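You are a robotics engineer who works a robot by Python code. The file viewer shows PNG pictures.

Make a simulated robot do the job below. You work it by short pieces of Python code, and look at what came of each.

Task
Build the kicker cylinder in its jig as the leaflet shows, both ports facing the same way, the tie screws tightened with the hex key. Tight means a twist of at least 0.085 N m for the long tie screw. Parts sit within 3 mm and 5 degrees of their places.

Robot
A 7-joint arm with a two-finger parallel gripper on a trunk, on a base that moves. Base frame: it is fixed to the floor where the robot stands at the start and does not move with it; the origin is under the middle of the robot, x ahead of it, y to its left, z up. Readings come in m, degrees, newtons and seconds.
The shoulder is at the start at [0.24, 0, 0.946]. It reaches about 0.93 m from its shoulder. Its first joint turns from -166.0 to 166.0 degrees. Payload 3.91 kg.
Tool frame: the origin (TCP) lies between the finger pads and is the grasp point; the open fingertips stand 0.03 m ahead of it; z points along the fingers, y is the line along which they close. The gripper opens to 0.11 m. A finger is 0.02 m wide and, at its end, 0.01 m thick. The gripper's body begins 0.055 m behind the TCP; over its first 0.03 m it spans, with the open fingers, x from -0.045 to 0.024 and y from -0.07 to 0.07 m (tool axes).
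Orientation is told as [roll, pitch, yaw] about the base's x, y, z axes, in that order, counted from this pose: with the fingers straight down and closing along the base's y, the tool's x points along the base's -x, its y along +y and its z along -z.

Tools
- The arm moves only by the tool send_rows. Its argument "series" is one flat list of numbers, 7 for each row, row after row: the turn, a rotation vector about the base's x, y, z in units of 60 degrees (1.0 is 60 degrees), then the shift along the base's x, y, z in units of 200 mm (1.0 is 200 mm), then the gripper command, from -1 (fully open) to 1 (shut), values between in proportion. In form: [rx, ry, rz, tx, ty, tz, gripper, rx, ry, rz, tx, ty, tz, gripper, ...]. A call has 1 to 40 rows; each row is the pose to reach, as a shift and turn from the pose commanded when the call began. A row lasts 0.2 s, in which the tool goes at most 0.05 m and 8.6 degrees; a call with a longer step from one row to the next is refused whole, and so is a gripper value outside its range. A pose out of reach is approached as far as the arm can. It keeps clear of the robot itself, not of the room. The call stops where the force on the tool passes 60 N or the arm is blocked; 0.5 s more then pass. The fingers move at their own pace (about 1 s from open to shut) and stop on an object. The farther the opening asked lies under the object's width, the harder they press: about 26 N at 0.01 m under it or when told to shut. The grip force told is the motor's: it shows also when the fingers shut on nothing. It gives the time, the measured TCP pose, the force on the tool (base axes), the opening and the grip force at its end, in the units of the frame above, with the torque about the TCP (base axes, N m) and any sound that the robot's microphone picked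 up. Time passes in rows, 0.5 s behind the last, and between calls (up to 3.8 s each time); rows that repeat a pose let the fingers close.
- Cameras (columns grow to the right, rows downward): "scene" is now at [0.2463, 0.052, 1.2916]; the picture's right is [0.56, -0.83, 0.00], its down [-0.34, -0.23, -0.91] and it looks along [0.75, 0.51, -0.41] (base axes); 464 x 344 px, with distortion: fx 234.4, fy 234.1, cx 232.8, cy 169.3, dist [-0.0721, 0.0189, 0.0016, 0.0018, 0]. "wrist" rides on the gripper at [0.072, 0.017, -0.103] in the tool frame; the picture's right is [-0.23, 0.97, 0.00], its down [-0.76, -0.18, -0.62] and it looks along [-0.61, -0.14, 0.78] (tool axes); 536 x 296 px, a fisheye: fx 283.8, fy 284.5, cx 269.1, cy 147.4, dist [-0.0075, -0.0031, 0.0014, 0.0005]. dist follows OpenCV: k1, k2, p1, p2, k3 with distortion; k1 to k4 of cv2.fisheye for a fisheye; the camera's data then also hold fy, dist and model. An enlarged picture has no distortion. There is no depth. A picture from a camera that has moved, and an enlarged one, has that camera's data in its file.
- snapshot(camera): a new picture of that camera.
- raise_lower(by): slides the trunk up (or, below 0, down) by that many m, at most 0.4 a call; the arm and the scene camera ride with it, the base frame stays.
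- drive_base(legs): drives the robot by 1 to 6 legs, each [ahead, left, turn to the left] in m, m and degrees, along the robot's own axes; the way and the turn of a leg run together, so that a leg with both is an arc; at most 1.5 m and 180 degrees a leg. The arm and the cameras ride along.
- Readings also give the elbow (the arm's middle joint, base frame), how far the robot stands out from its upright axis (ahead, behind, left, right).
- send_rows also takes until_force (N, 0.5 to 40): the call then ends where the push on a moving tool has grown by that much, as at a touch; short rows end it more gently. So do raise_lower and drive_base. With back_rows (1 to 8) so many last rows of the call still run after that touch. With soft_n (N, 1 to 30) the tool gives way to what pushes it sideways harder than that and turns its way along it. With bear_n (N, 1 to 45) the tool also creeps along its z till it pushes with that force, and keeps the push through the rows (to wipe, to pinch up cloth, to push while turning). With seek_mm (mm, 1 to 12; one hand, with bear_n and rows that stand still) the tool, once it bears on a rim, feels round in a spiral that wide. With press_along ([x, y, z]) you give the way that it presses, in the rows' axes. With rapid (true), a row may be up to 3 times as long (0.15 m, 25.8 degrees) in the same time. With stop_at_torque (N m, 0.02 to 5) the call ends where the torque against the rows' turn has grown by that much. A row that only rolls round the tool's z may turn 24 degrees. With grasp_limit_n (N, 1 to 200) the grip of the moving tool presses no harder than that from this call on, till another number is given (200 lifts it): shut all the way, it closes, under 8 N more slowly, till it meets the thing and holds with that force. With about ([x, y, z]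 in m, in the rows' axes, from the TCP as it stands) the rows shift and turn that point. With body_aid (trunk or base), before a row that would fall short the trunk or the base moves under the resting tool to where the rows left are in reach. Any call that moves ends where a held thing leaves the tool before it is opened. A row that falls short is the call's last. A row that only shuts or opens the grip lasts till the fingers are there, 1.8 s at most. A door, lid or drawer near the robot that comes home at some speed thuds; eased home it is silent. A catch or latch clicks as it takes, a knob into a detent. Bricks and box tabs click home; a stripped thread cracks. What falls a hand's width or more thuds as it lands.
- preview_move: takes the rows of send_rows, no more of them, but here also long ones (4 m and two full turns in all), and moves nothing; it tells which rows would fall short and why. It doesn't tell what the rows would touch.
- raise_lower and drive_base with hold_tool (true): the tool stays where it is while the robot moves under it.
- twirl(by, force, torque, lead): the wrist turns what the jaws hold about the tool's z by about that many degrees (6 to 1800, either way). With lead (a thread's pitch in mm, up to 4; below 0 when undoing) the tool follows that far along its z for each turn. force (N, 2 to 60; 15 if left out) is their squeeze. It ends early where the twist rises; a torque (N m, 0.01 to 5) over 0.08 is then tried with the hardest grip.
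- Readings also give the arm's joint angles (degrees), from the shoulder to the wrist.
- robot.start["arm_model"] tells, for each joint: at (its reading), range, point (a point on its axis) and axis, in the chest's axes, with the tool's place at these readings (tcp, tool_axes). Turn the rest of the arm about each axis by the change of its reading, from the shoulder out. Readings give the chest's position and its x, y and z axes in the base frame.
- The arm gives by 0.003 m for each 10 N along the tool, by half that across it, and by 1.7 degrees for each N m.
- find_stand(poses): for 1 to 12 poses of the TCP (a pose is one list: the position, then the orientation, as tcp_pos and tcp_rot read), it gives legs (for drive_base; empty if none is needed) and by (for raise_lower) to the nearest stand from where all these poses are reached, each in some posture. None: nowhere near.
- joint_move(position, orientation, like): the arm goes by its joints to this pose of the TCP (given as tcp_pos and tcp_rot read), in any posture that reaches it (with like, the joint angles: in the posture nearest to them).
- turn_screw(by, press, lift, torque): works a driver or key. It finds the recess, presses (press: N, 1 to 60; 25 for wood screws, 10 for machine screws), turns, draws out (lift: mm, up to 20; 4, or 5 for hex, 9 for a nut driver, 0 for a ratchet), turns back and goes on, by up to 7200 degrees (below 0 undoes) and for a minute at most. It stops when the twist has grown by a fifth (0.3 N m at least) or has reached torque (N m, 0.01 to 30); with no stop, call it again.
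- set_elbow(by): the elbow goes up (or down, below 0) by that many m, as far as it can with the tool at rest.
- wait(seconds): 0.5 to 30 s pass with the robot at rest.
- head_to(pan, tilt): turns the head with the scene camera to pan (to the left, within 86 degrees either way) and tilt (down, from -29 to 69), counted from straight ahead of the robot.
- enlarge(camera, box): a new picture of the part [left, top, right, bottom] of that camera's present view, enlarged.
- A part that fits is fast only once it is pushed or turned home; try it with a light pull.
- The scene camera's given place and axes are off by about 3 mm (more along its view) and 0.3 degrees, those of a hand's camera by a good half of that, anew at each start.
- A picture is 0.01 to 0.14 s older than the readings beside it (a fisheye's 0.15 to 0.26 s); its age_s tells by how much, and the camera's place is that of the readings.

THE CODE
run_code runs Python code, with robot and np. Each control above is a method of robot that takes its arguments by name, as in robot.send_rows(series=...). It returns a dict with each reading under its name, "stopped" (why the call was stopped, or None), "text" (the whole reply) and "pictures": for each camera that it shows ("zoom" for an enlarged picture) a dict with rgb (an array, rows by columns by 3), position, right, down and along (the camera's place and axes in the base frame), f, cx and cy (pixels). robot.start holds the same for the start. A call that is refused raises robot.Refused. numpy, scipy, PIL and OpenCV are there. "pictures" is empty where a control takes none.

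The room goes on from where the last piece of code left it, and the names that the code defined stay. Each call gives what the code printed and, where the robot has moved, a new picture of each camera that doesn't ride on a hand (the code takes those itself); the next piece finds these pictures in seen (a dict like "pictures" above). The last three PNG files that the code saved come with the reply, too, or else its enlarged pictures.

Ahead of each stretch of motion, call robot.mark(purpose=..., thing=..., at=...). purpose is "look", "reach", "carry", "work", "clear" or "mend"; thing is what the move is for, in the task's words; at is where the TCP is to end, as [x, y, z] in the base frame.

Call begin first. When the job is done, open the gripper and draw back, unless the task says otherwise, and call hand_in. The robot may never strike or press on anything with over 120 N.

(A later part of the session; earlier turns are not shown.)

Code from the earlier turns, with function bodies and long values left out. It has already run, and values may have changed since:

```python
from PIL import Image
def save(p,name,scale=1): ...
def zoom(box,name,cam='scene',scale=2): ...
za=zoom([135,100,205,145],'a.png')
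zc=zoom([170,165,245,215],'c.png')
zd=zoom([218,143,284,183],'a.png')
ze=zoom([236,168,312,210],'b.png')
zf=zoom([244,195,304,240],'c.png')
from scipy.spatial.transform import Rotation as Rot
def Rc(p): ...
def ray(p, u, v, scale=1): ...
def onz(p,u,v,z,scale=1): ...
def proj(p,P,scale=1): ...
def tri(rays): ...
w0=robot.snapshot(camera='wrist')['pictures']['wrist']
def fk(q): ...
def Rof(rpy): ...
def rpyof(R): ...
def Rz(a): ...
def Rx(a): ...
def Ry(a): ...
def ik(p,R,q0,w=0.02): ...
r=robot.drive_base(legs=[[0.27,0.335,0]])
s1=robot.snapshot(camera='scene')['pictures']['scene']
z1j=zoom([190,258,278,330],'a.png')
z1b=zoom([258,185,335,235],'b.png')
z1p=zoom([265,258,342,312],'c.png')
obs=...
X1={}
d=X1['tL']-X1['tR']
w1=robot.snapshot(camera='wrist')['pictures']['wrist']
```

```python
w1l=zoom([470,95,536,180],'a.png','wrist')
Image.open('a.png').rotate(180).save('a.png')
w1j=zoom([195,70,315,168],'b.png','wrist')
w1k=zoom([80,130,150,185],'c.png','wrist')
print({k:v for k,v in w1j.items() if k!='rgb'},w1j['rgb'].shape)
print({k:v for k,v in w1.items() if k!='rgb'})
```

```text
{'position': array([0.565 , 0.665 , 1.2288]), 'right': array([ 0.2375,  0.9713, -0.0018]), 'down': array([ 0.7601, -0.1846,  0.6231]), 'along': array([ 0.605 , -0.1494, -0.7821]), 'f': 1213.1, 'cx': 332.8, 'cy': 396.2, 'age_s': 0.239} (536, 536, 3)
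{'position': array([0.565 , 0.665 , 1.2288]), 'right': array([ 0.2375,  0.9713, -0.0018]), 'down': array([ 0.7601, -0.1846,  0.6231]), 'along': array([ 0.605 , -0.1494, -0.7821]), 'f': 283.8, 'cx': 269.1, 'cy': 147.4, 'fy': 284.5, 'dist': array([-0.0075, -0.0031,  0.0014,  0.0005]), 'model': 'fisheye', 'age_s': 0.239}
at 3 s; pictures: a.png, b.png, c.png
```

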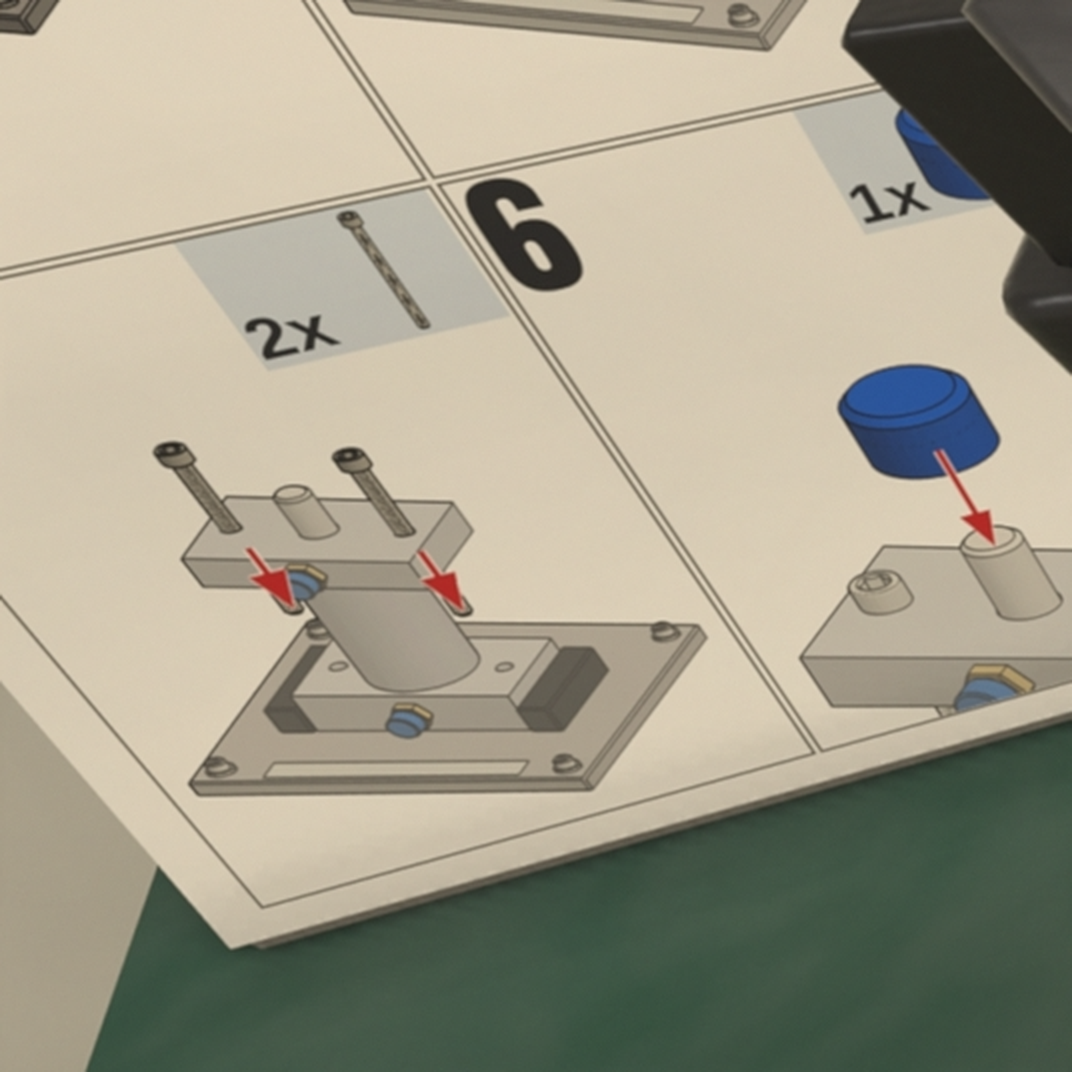

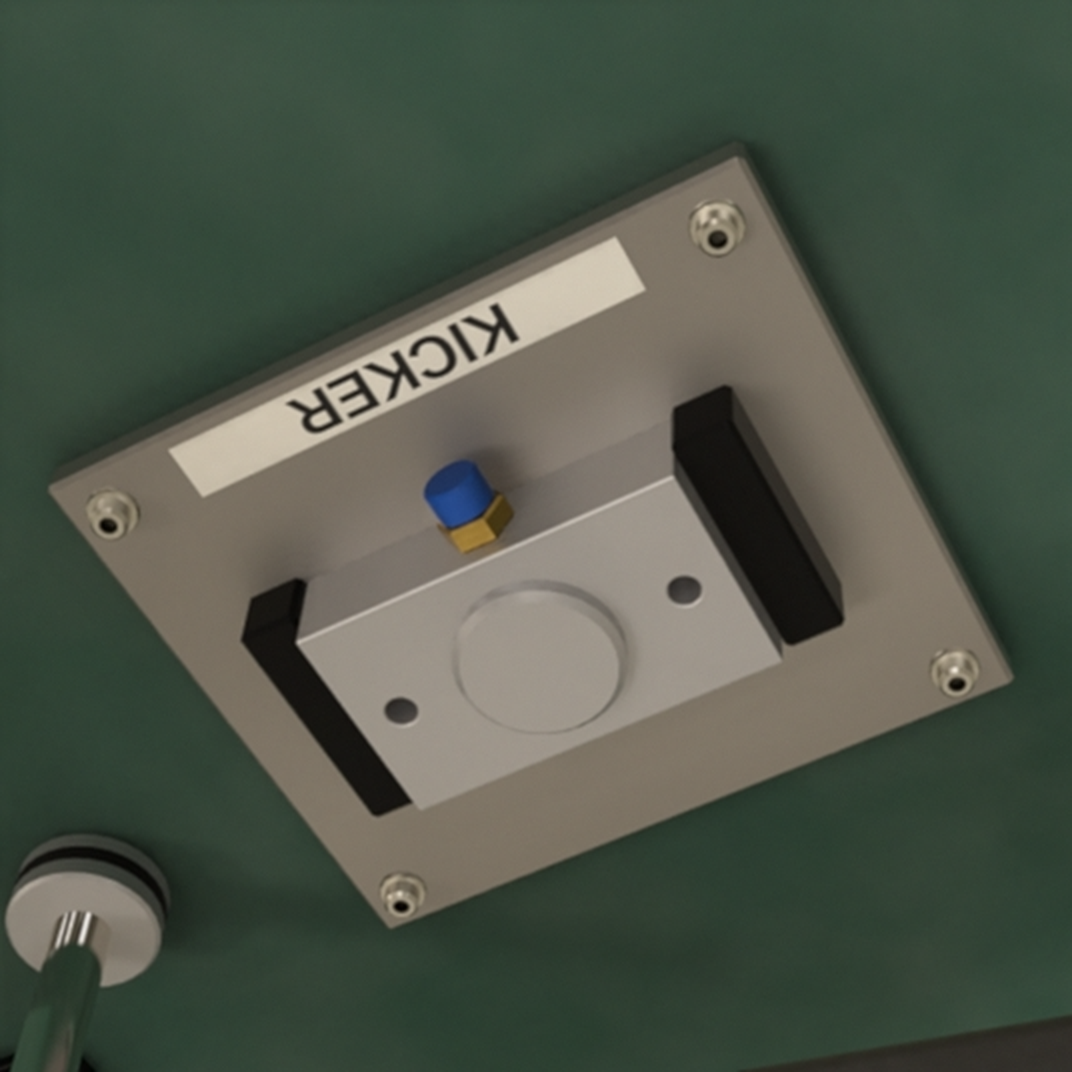

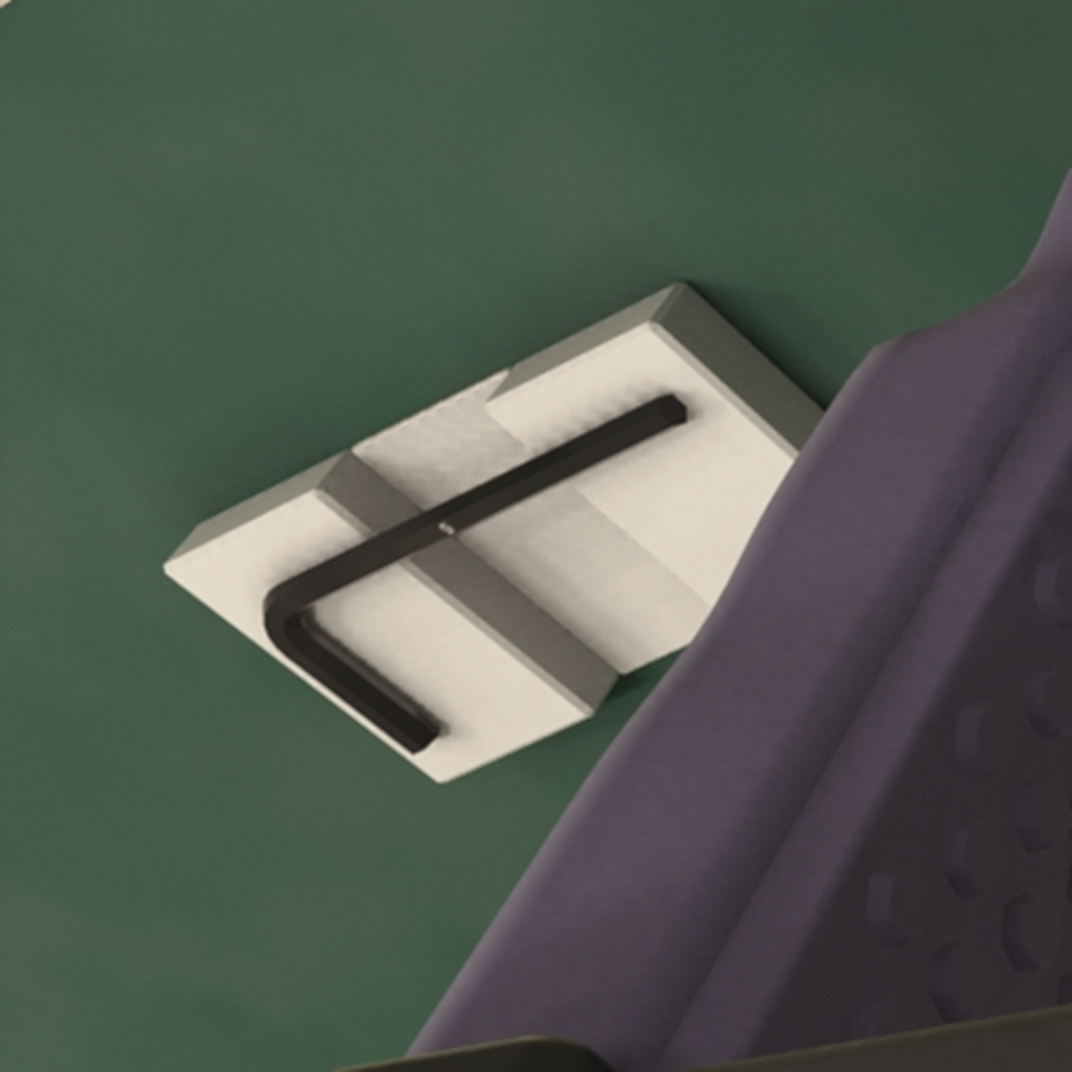

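```python
wj={'holeL':(684,590),'holeR':(401,711),'spig':(540,663),'bFL':(718,239),'bFR':(108,524),'bBR':(401,906),'bBL':(957,683),'cFL':(673,477),'cFR':(297,642),'cBR':(420,810)}
for k,uv in wj.items():
    obs[k].append((w1j,*uv)); print(k,(onz(w1j,*uv,X1[k][2],2)-X1[k])*1000)
def width(p,a,b,z): return np.linalg.norm(onz(p,*a,z,2)-onz(p,*b,z,2))*1000
print('barrel OD',width(z1b,(82,219),(230,232),.9079),'ID',width(z1b,(95,222),(217,232),.907))
print('spig top',width(z1j,(402,210),(529,220),.8806),'spig',width(z1j,(396,218),(535,228),.879))
print('rod',width(z1p,(357,122),(435,142),.937),'piston',width(z1p,(251,432),(438,468),.86))
print('cap hole',width(z1b,(694,403),(746,411),.8666),width(z1b,(589,380),(617,384),.8666),'cap len',width(z1b,(560,421),(872,489),.8666),width(z1b,(560,421),(579,332),.8666))
print('hole bottom',width(z1j,(573,265),(602,269),.876))
for k,a,b in [('keymark',(423,370),(446,528)),('keytip',(192,330),(679,408)),('keyshort',(679,337),(428,741)),('restFL',(139,373),(652,322)),('restFR',(690,498),(166,568)),('restBR',(735,336),(441,781)),('gapFR',(502,452),(318,490)),('gapBR',(555,297),(588,714)),('gapFL',(313,412),(487,403)),('restFLbot',(138,414),(683,283)),('gapfloorBR',(541,332),(620,674))]:
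    X1[k],e=tri([ray(zf,*a,2),ray(w1k,*b,2)]);print(k,X1[k],round(e[0]*1000,1))
for k,uv in dict(leafBR=(430,481),leafBack=(487,410)).items(): print(k,onz(s1,*uv,.848,2))
print('leaf top right',tri([ray(s1,476,266,2),ray(za,945,245,2)]))
o,d=ray(s1,476,266,2);c0=onz(s1,430,481,.848,2);c1=onz(s1,224,408,.848,2);print(c1)
e=(c1-c0)/np.linalg.norm(c1-c0);print(o+d*((c0-o)@e)/(d@e))
```

```text
holeL [1.1819 1.24   0.    ]
holeR [1.8641 1.6422 0.    ]
spig [0.8499 2.0133 0.    ]
bFL [1.7653 0.4321 0.    ]
bFR [2.5961 1.3883 0.    ]
bBR [1.6226 1.5156 0.    ]
bBL [ 0.6055  0.4686 -0.    ]
cFL [1.6265 0.4456 0.    ]
cFR [1.6751 0.4775 0.    ]
cBR [1.6699 1.205  0.    ]
barrel OD 38.19416914131081 ID 31.523701933993433
spig top 28.83126268038993 spig 31.529856913429626
rod 12.399925651508596 piston 31.941405463008962
cap hole 12.820015956321505 7.0742563060488575 cap len 75.0542173390654 43.7842749689852
hole bottom 6.486072336374927
keymark [0.7965 0.2838 0.8628] 1.1
keytip [0.7861 0.3304 0.8595] 0.8
keyshort [0.8395 0.2474 0.8597] 0.9
restFL [0.7715 0.334  0.8566] 1.3
restFR [0.7973 0.2275 0.8561] 1.3
restBR [0.851  0.2396 0.8563] 0.9
gapFR [0.7887 0.2628 0.8568] 1.0
gapBR [0.8419 0.2752 0.8573] 1.1
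gapFL [0.7798 0.2993 0.8563] 1.0
restFLbot [0.7717 0.334  0.8464] 1.2
gapfloorBR [0.8412 0.2771 0.8484] 1.3
leafBR [0.9049 0.7151 0.848 ]
leafBack [1.102  0.7428 0.848 ]
leaf top right (array([1.0812, 0.7617, 1.0935]), [0.012414061231792556, 0.01241406123179222])
[0.8476 1.1304 0.848 ]
[1.0505 0.7352 1.1158]
at 3 s; pictures: none, as the robot has not moved
```

```python
from scipy.interpolate import CubicSpline
from scipy.special import comb
S={'r':r,'w':0.11}
def G(w): return float(np.clip(1-2*w/0.11,-1,1))
def pose(r=None):
    r=r or S['r']; return np.array(r['tcp_pos'],float),Rof(r['tcp_rot'])
def brief(r):
    t=[l for l in r['text'].split('\n') if not l.startswith(('stands out','chest axes','head pan','trunk travel','robot x'))]
    print(' | '.join(t))
def bez(ctrl,n=400):
    ctrl=np.array(ctrl,float);k=len(ctrl)-1;t=np.linspace(0,1,n)[:,None]
    return sum(comb(k,i)*t**i*(1-t)**(k-i)*ctrl[i] for i in range(k+1))
def rounded(pts,rad=0.03):
    pts=[np.array(p,float) for p in pts];out=[pts[0][None]]
    rads=rad if hasattr(rad,'__len__') else [rad]*(len(pts)-2)
    for a,b,c,rd in zip(pts,pts[1:],pts[2:],rads):
        la,lc=np.linalg.norm(a-b),np.linalg.norm(c-b)
        fa=1.0 if a is pts[0] else .5; fc=1.0 if c is pts[-1] else .5
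        out.append(bez([b+(a-b)*min(rd/la,fa),b,b+(c-b)*min(rd/lc,fc)],30))
    out.append(pts[-1][None]);return np.vstack(out)
def plan(pts,R1=None,w1=None,step=0.04,dstep=7.5,rad=0.03,rspan=(0,1),wspan=(0,0.7),nmin=2):
    p0,R0=pose();w0=S['w'];w1=w0 if w1 is None else w1
    C=rounded([p0]+list(pts),rad);s=np.r_[0,np.cumsum(np.linalg.norm(np.diff(C,axis=0),axis=1))];Ltot=s[-1]
    rv=np.zeros(3) if R1 is None else Rot.from_matrix(R1@R0.T).as_rotvec(degrees=True)
    for n in range(nmin,200):
        k=np.arange(n)+.5;v=np.minimum(1,np.minimum(k,n-k)/2.5);f=np.cumsum(v)/v.sum()
        fr=np.clip((f-rspan[0])/(rspan[1]-rspan[0]),0,1)
        if np.diff(np.r_[0,f]).max()*Ltot<=step and np.diff(np.r_[0,fr]).max()*np.linalg.norm(rv)<=dstep: break
    fw=np.clip((f-wspan[0])/(wspan[1]-wspan[0]),0,1)
    Pp=np.array([np.interp(f*Ltot,s,C[:,i]) for i in range(3)]).T
    return np.array([np.r_[rv*a/60,(p-p0)/0.2,G(w0+(w1-w0)*b)] for p,a,b in zip(Pp,fr,fw)])
LOG=[]
def send(rows,quiet=False,**kw):
    rows=np.array(rows,float)
    r=robot.send_rows(series=[float(x) for x in rows.ravel()],**kw);S['r']=r;S['w']=(1-rows[-1,6])*0.055;LOG.append(r)
    if not quiet: brief(r)
    return r
def prev(rows,**kw): print(robot.preview_move(series=[float(x) for x in np.array(rows).ravel()],**kw)['text'])
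def did(r): S['r']=r;LOG.append(r);brief(r);return r
r1=r
did(robot.raise_lower(by=0.12,hold_tool=True))
YAW=12.9
rows=plan([[0.85,0.59,1.06],[1.094,0.637,0.965]],Rof([0,0,YAW]),0.06,rad=0.15,wspan=(0,0.5));print(len(rows));prev(rows)
```

```text
time_s: 5.4 | tcp_pos: [0.6388, 0.6464, 1.1235] | tcp_rot: [0.0, 0.1, -0.6] | wrist_force: [-0.2, -0.6, 0.8] | ft_torque: [-0.02, -0.02, 0.01] | gripper_width: 0.1101 | grasp_force: 0.1 | joint angles: [1.3, 112.8, -57.4, 118.7, -53.3, 104.4, -51.1] | elbow: [0.8308, 0.3584, 1.2192] | chest position: [0.4027, 0.343, 1.063]
15
every row is in reach
at 5 s; pictures: scene
```

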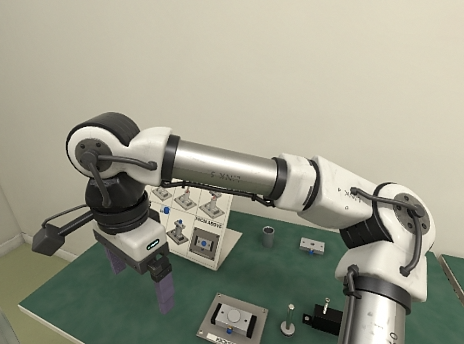

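```python
fL110=zoom([135,100,205,170],'a.png','wrist');fR110=zoom([350,55,420,125],'b.png','wrist')
w2j=zoom([195,70,315,168],'b.png','wrist');r2=S['r']
robot.mark(purpose='look',thing='parts on the bench',at=list(pose()[0]))
did(robot.head_to(pan=18,tilt=50))
s2=robot.snapshot(camera='scene')['pictures']['scene']
def zat(P,name,cam='scene',half=None,scale=2,pic=None):
    pic=pic or robot.snapshot(camera=cam)['pictures'][cam]
    u,v=proj(pic,P)[0];H,W=pic['rgb'].shape[:2]
    hx,hy=((38,28) if cam=='scene' else (44,44)) if half is None else ((half,half*.75) if cam=='scene' else (half,half))
    u=np.clip(u,hx,W-hx);v=np.clip(v,hy,H-hy)
    p=zoom([int(u-hx),int(v-hy),int(u+hx),int(v+hy)],name,cam,scale);p['r']=S['r'];p['cam']=cam;return p
z2j=zat(X1['spig'],'a.png');z2b=zat(X1['barreltop'],'a.png');z2t=zat(X1['tC'],'a.png');z2p=zat([.88,.43,.9],'a.png')
robot.mark(purpose='reach',thing='barrel',at=[1.094,0.637,0.905])
rows=plan([[0.85,0.59,1.06],[1.094,0.637,0.96]],Rof([0,0,YAW]),0.06,rad=0.15,wspan=(0,0.5))
send(rows)
w3=robot.snapshot(camera='wrist')['pictures']['wrist'];save(w3,'a.png',2)
w3b=zat(X1['barreltop']-[0,0,.015],'b.png','wrist',70)
```

```text
time_s: 6.7 | tcp_pos: [0.6385, 0.6462, 1.1257] | tcp_rot: [0.0, 0.0, -0.6] | wrist_force: [-0.3, -0.4, -0.4] | ft_torque: [0.0, -0.02, 0.02] | gripper_width: 0.1101 | grasp_force: 0.0 | joint angles: [1.3, 112.8, -57.4, 118.7, -53.3, 104.4, -51.1] | elbow: [0.8308, 0.3584, 1.2192] | chest position: [0.4027, 0.343, 1.063]
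time_s: 10.8 | tcp_pos: [1.0947, 0.6371, 0.9596] | tcp_rot: [-0.1, 0.0, 12.6] | wrist_force: [1.3, -0.3, -0.2] | ft_torque: [-0.02, 0.01, -0.02] | gripper_width: 0.0597 | grasp_force: 0.1 | joint angles: [0.8, 98.6, -88.0, 55.8, -84.0, 96.5, -138.0] | elbow: [0.8617, 0.3676, 1.1224] | joints allow a turn about the tool's z of: [310.0, -30.0] | chest position: [0.4034, 0.3415, 1.0654]
at 11 s; pictures: scene, a.png, b.png
```

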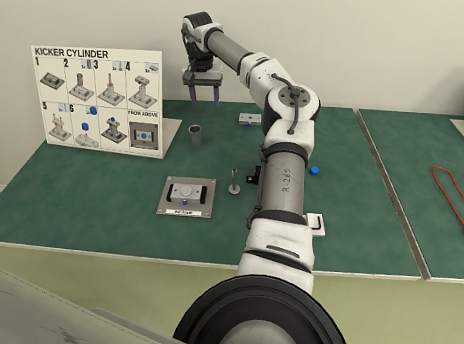

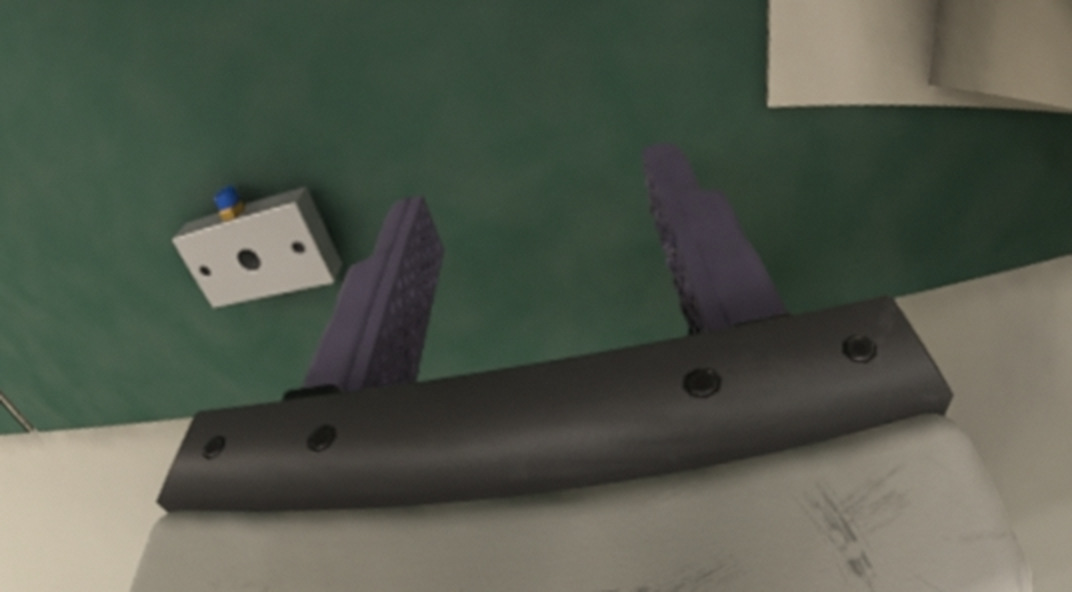

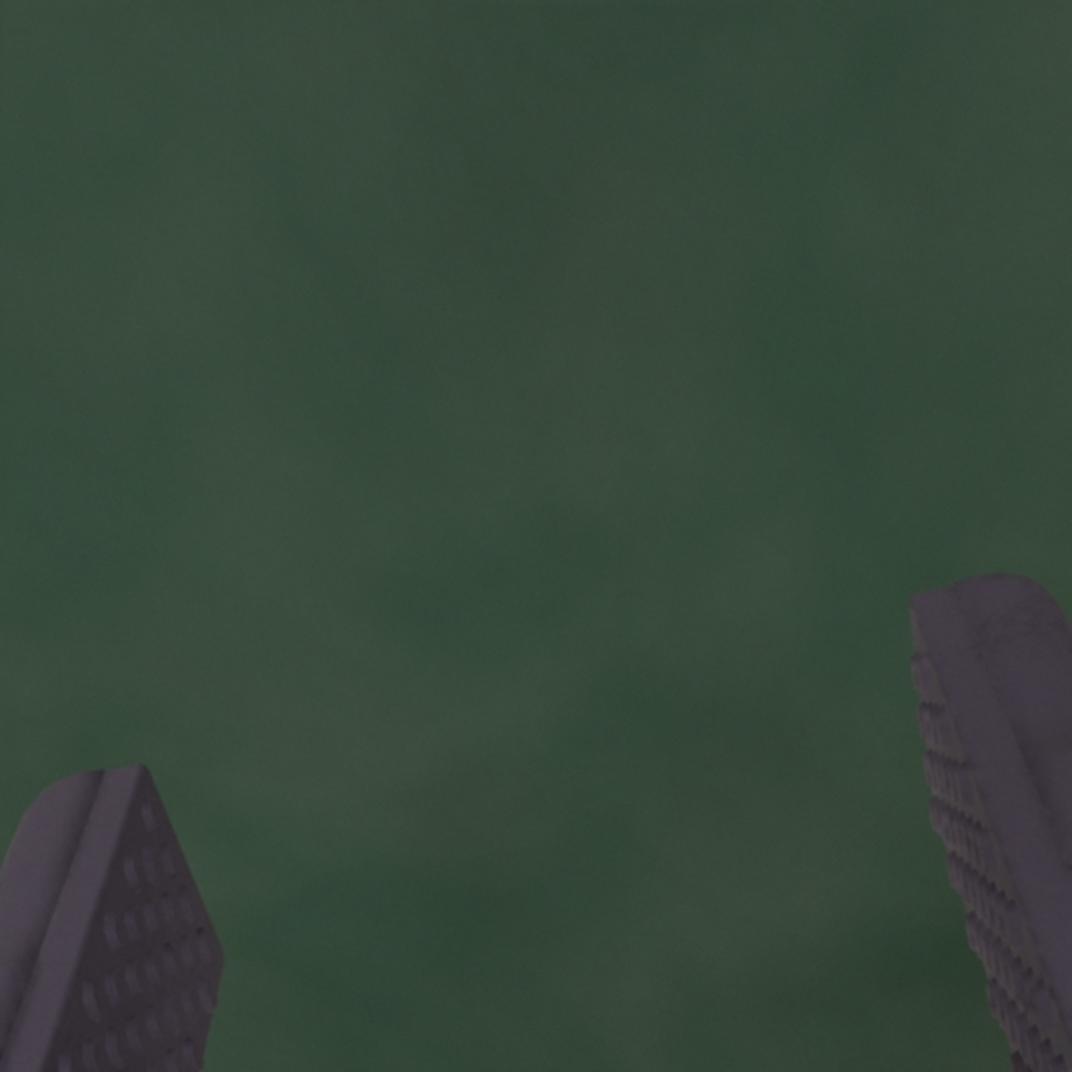

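```python
s3=robot.snapshot(camera='scene')['pictures']['scene']
Image.fromarray(np.hstack([s2['rgb'],s3['rgb']])).resize((1856,688),Image.LANCZOS).save('a.png')
B=onz(s3,195,128,.908);print(B)
z3b=zat(B-[0,0,.03],'b.png')
save(z2b,'c.png')
print(LOG[-1]['text'])
```

```text
[1.0021 0.6397 0.908 ]
time_s: 10.8
tcp_pos: [1.0947, 0.6371, 0.9596]
tcp_rot: [-0.1, 0.0, 12.6]
wrist_force: [1.3, -0.3, -0.2]
ft_torque: [-0.02, 0.01, -0.02]
gripper_width: 0.0597
grasp_force: 0.1
joint angles: [0.8, 98.6, -88.0, 55.8, -84.0, 96.5, -138.0]
elbow: [0.8617, 0.3676, 1.1224]
joints allow a turn about the tool's z of: [310.0, -30.0]
trunk travel left (down, up): [-0.581, 0.102]
robot x, y, heading: [0.2647, 0.3452, -0.6]
stands out: [0.878, 0.34, 0.364, 0.34]
chest position: [0.4034, 0.3415, 1.0654]
chest axes: [[0.9999, -0.0122, 0.0], [0.0122, 0.9999, 0.0], [0.0, 0.0, 1.0]]
head pan, tilt: [18.0, 50.0]
at 11 s; pictures: a.png, b.png, c.png
```

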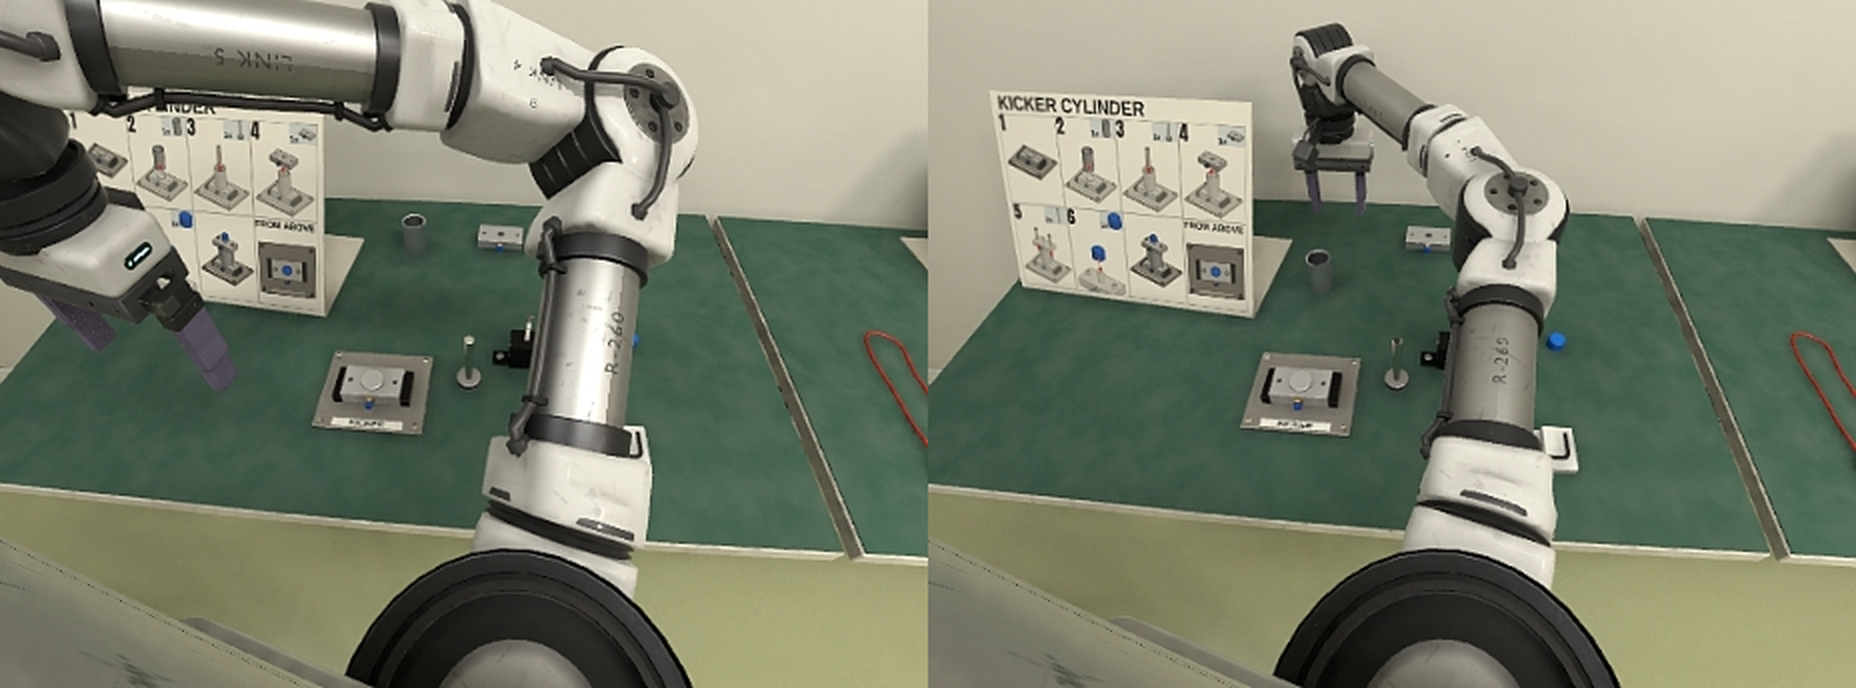

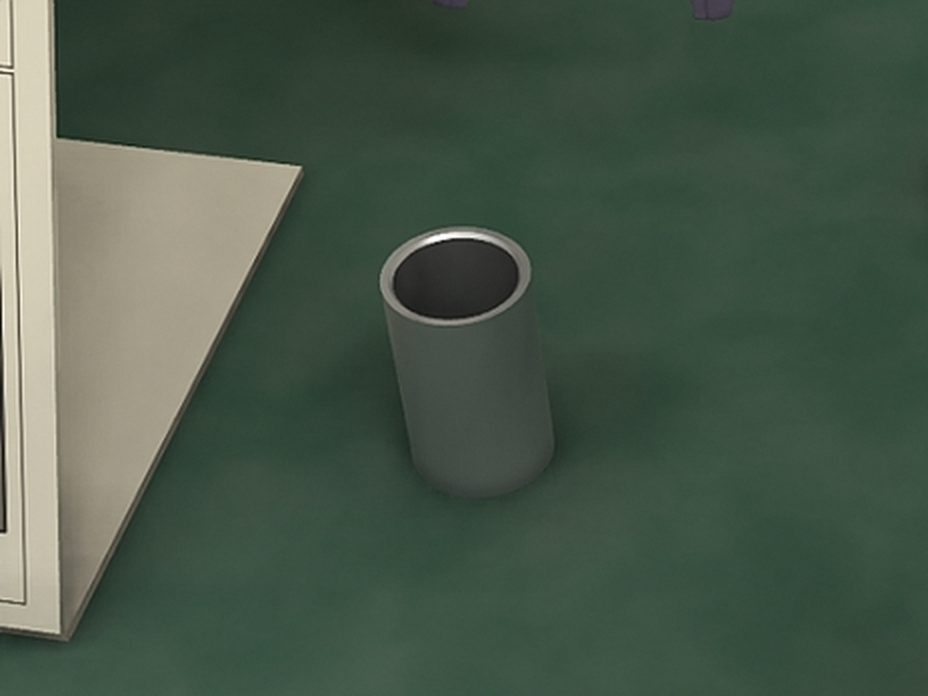

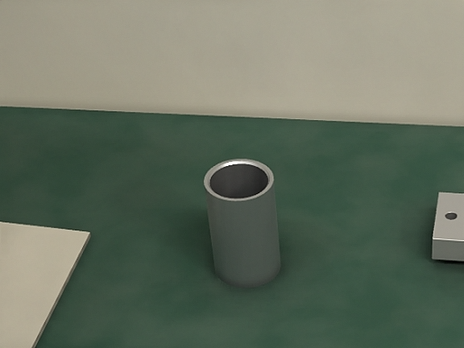

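```python
B=onz(z3b,455.5,275.5,.908,2);print(B, onz(z2b,238.5,180,.908))
print(onz(z3b,66,640,.848,2),onz(z3b,302,170,.848,2))
print(tri([ray(s1,476,266,2),ray(s3,1252-928,100,2)]))
w3t=zat(X1['tC'],'a.png','wrist',50)
fL60=zoom([170,90,240,160],'b.png','wrist');fR60=zoom([300,60,370,130],'c.png','wrist')
r3=S['r']
def intool(p,r):
    t,R=pose(r);q=dict(p);q['position']=R.T@(p['position']-t)
    for k in('right','down','along'):q[k]=R.T@p[k]
    return q
for p,rr in[(w0,robot.start),(w1,r1),(w2j,r2),(w3,r3)]:
    q=intool(p,rr);print(q['position'],q['right'],q['down'],q['along'])
```

```text
[0.999  0.6386 0.908 ] [1.092  0.6364 0.908 ]
[0.9032 0.7122 0.848 ] [1.093  0.7362 0.848 ]
(array([1.0488, 0.7315, 1.1162]), [0.002269655125838966, 0.0022696551258388977])
[ 0.073   0.0169 -0.1026] [-0.2266  0.974  -0.0004] [-0.7616 -0.1774 -0.6233] [-0.6071 -0.141   0.782 ]
[ 0.0741  0.017  -0.1037] [-0.2273  0.9737  0.0014] [-0.7609 -0.1766 -0.6244] [-0.6079 -0.1431  0.781 ]
[ 0.0732  0.0177 -0.1052] [-0.2289  0.9735 -0.0012] [-0.7604 -0.1796 -0.624 ] [-0.6077 -0.142   0.7813]
[ 0.0723  0.0175 -0.1031] [-0.2246  0.9745  0.0006] [-0.7621 -0.1752 -0.6233] [-0.6073 -0.1404  0.7819]
at 11 s; pictures: a.png, b.png, c.png
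```

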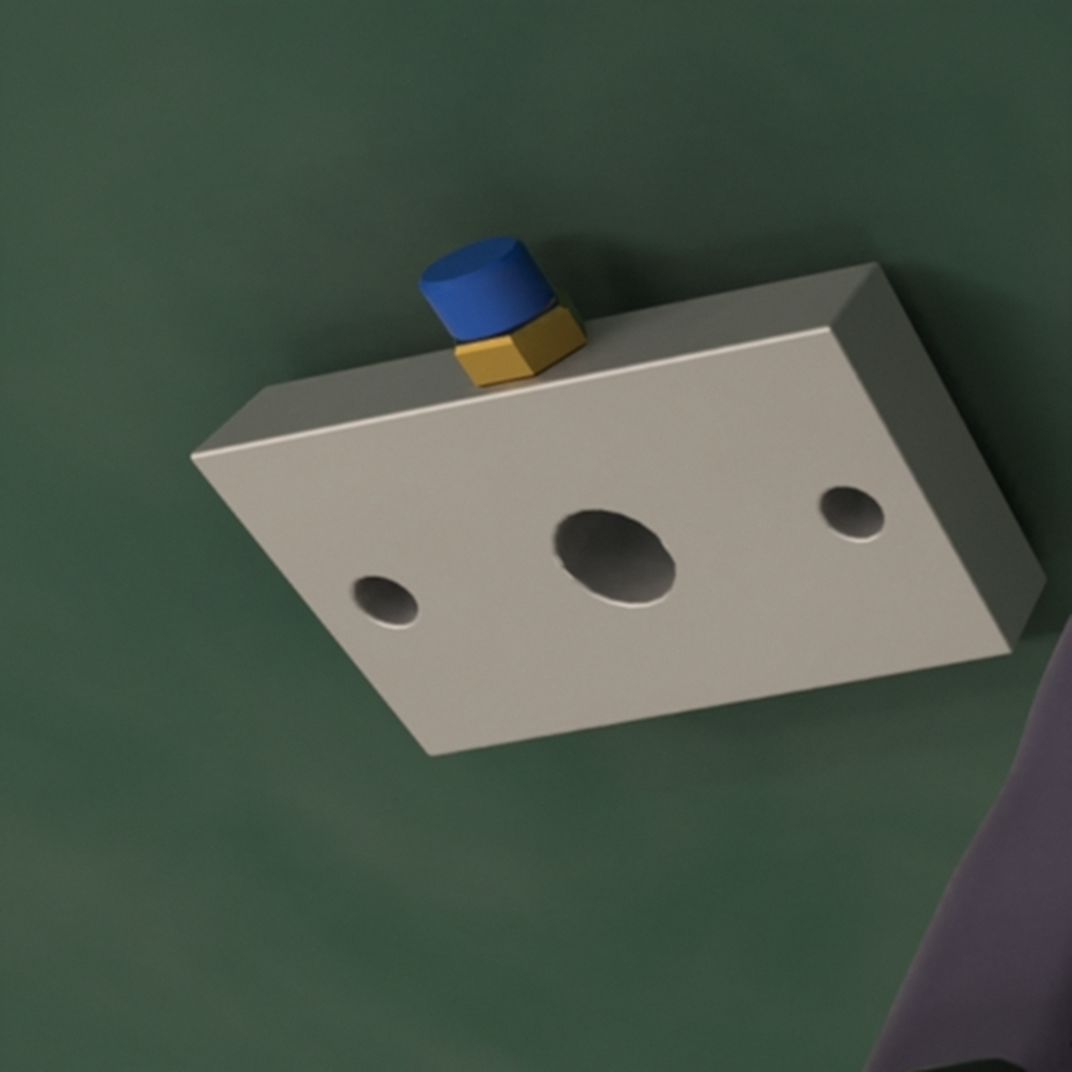

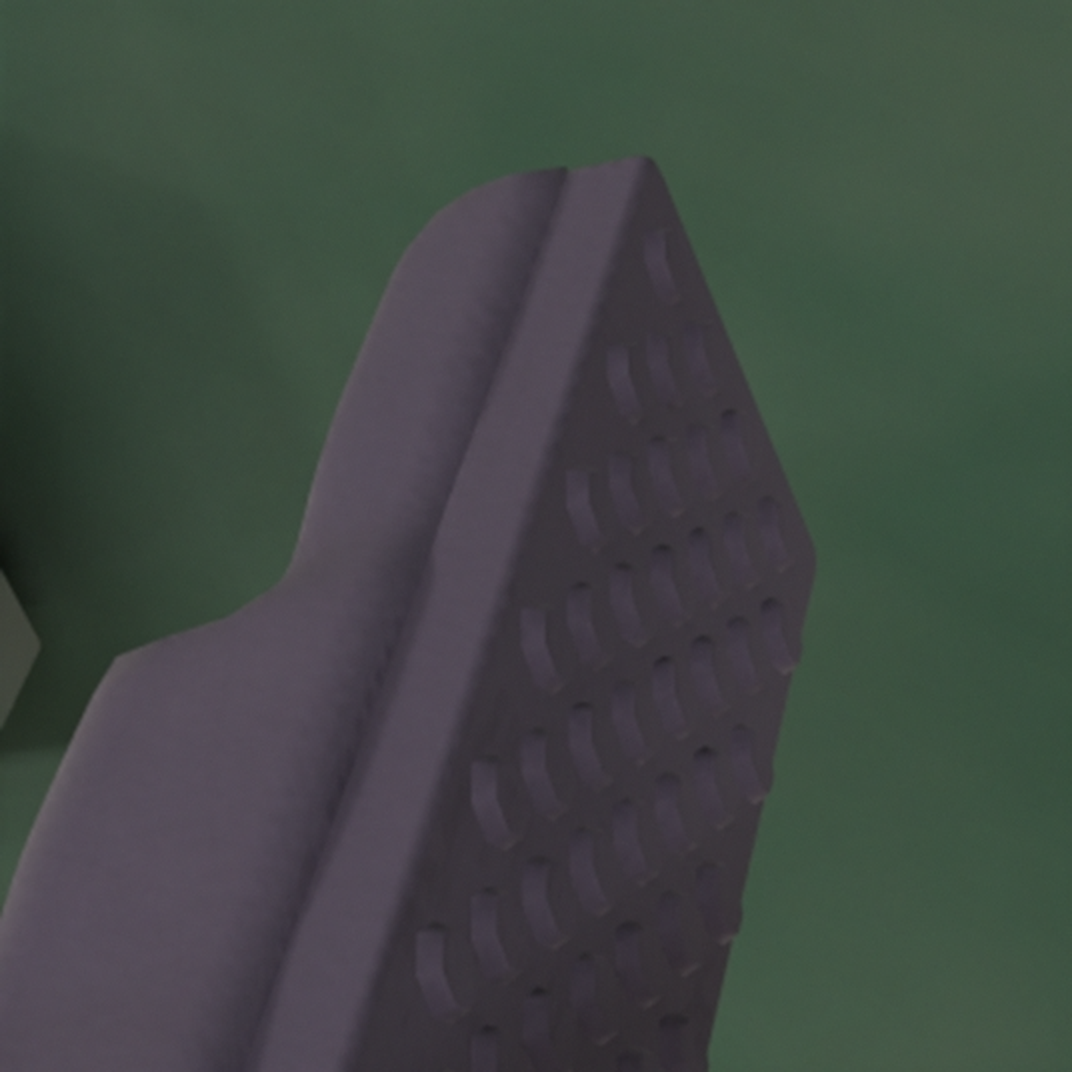

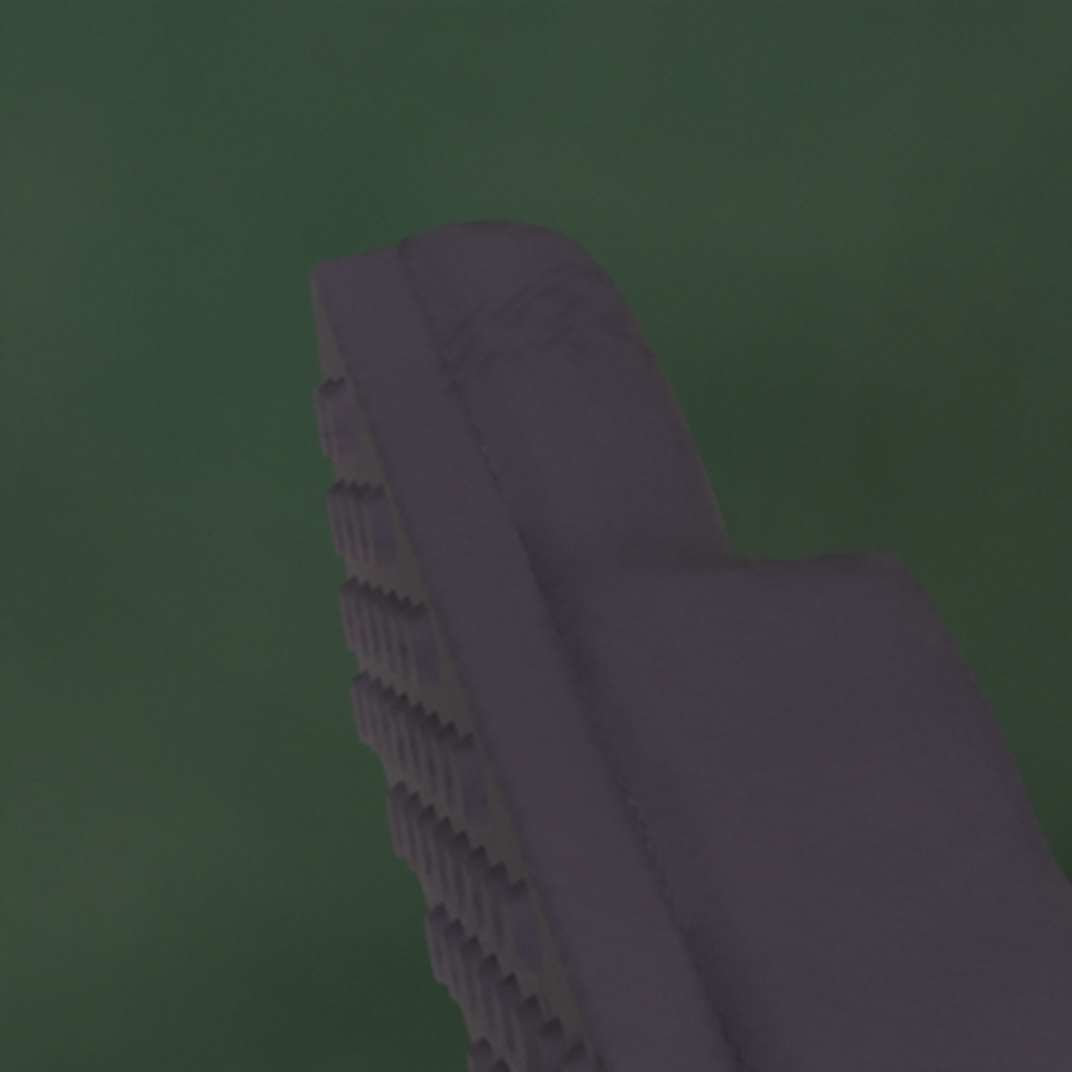

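```python
print(s2['position'],s3['position'],s2['along'],s3['along'],w1['position'],w2j['position'])
robot.mark(purpose='reach',thing='barrel',at=[1.001,0.6395,0.905])
send(plan([[1.001,0.6392,0.952]],Rof([0,0,9]),0.06))
w4=robot.snapshot(camera='wrist')['pictures']['wrist'];save(w4,'a.png',2);r4=S['r']
w4b=zat(B-[0,0,.015],'b.png','wrist',70)
save(fL110,'c.png',2)
```

```text
[0.5068 0.3646 1.3701] [0.5068 0.3646 1.373 ] [ 0.6134  0.1908 -0.7664] [ 0.6133  0.1907 -0.7665] [0.565  0.665  1.2288] [0.566  0.6649 1.2288]
time_s: 12.0 | tcp_pos: [1.001, 0.6397, 0.9508] | tcp_rot: [0.2, 0.0, 9.3] | wrist_force: [0.9, -0.7, -0.5] | ft_torque: [0.01, 0.04, 0.0] | gripper_width: 0.0597 | grasp_force: 0.1 | joint angles: [10.3, 98.6, -86.3, 82.7, -81.9, 94.5, -116.9] | elbow: [0.8584, 0.3098, 1.1236] | joints allow a turn about the tool's z of: [300.0, -50.0] | chest position: [0.4034, 0.3416, 1.0654]
at 12 s; pictures: scene, a.png, b.png, c.png
```

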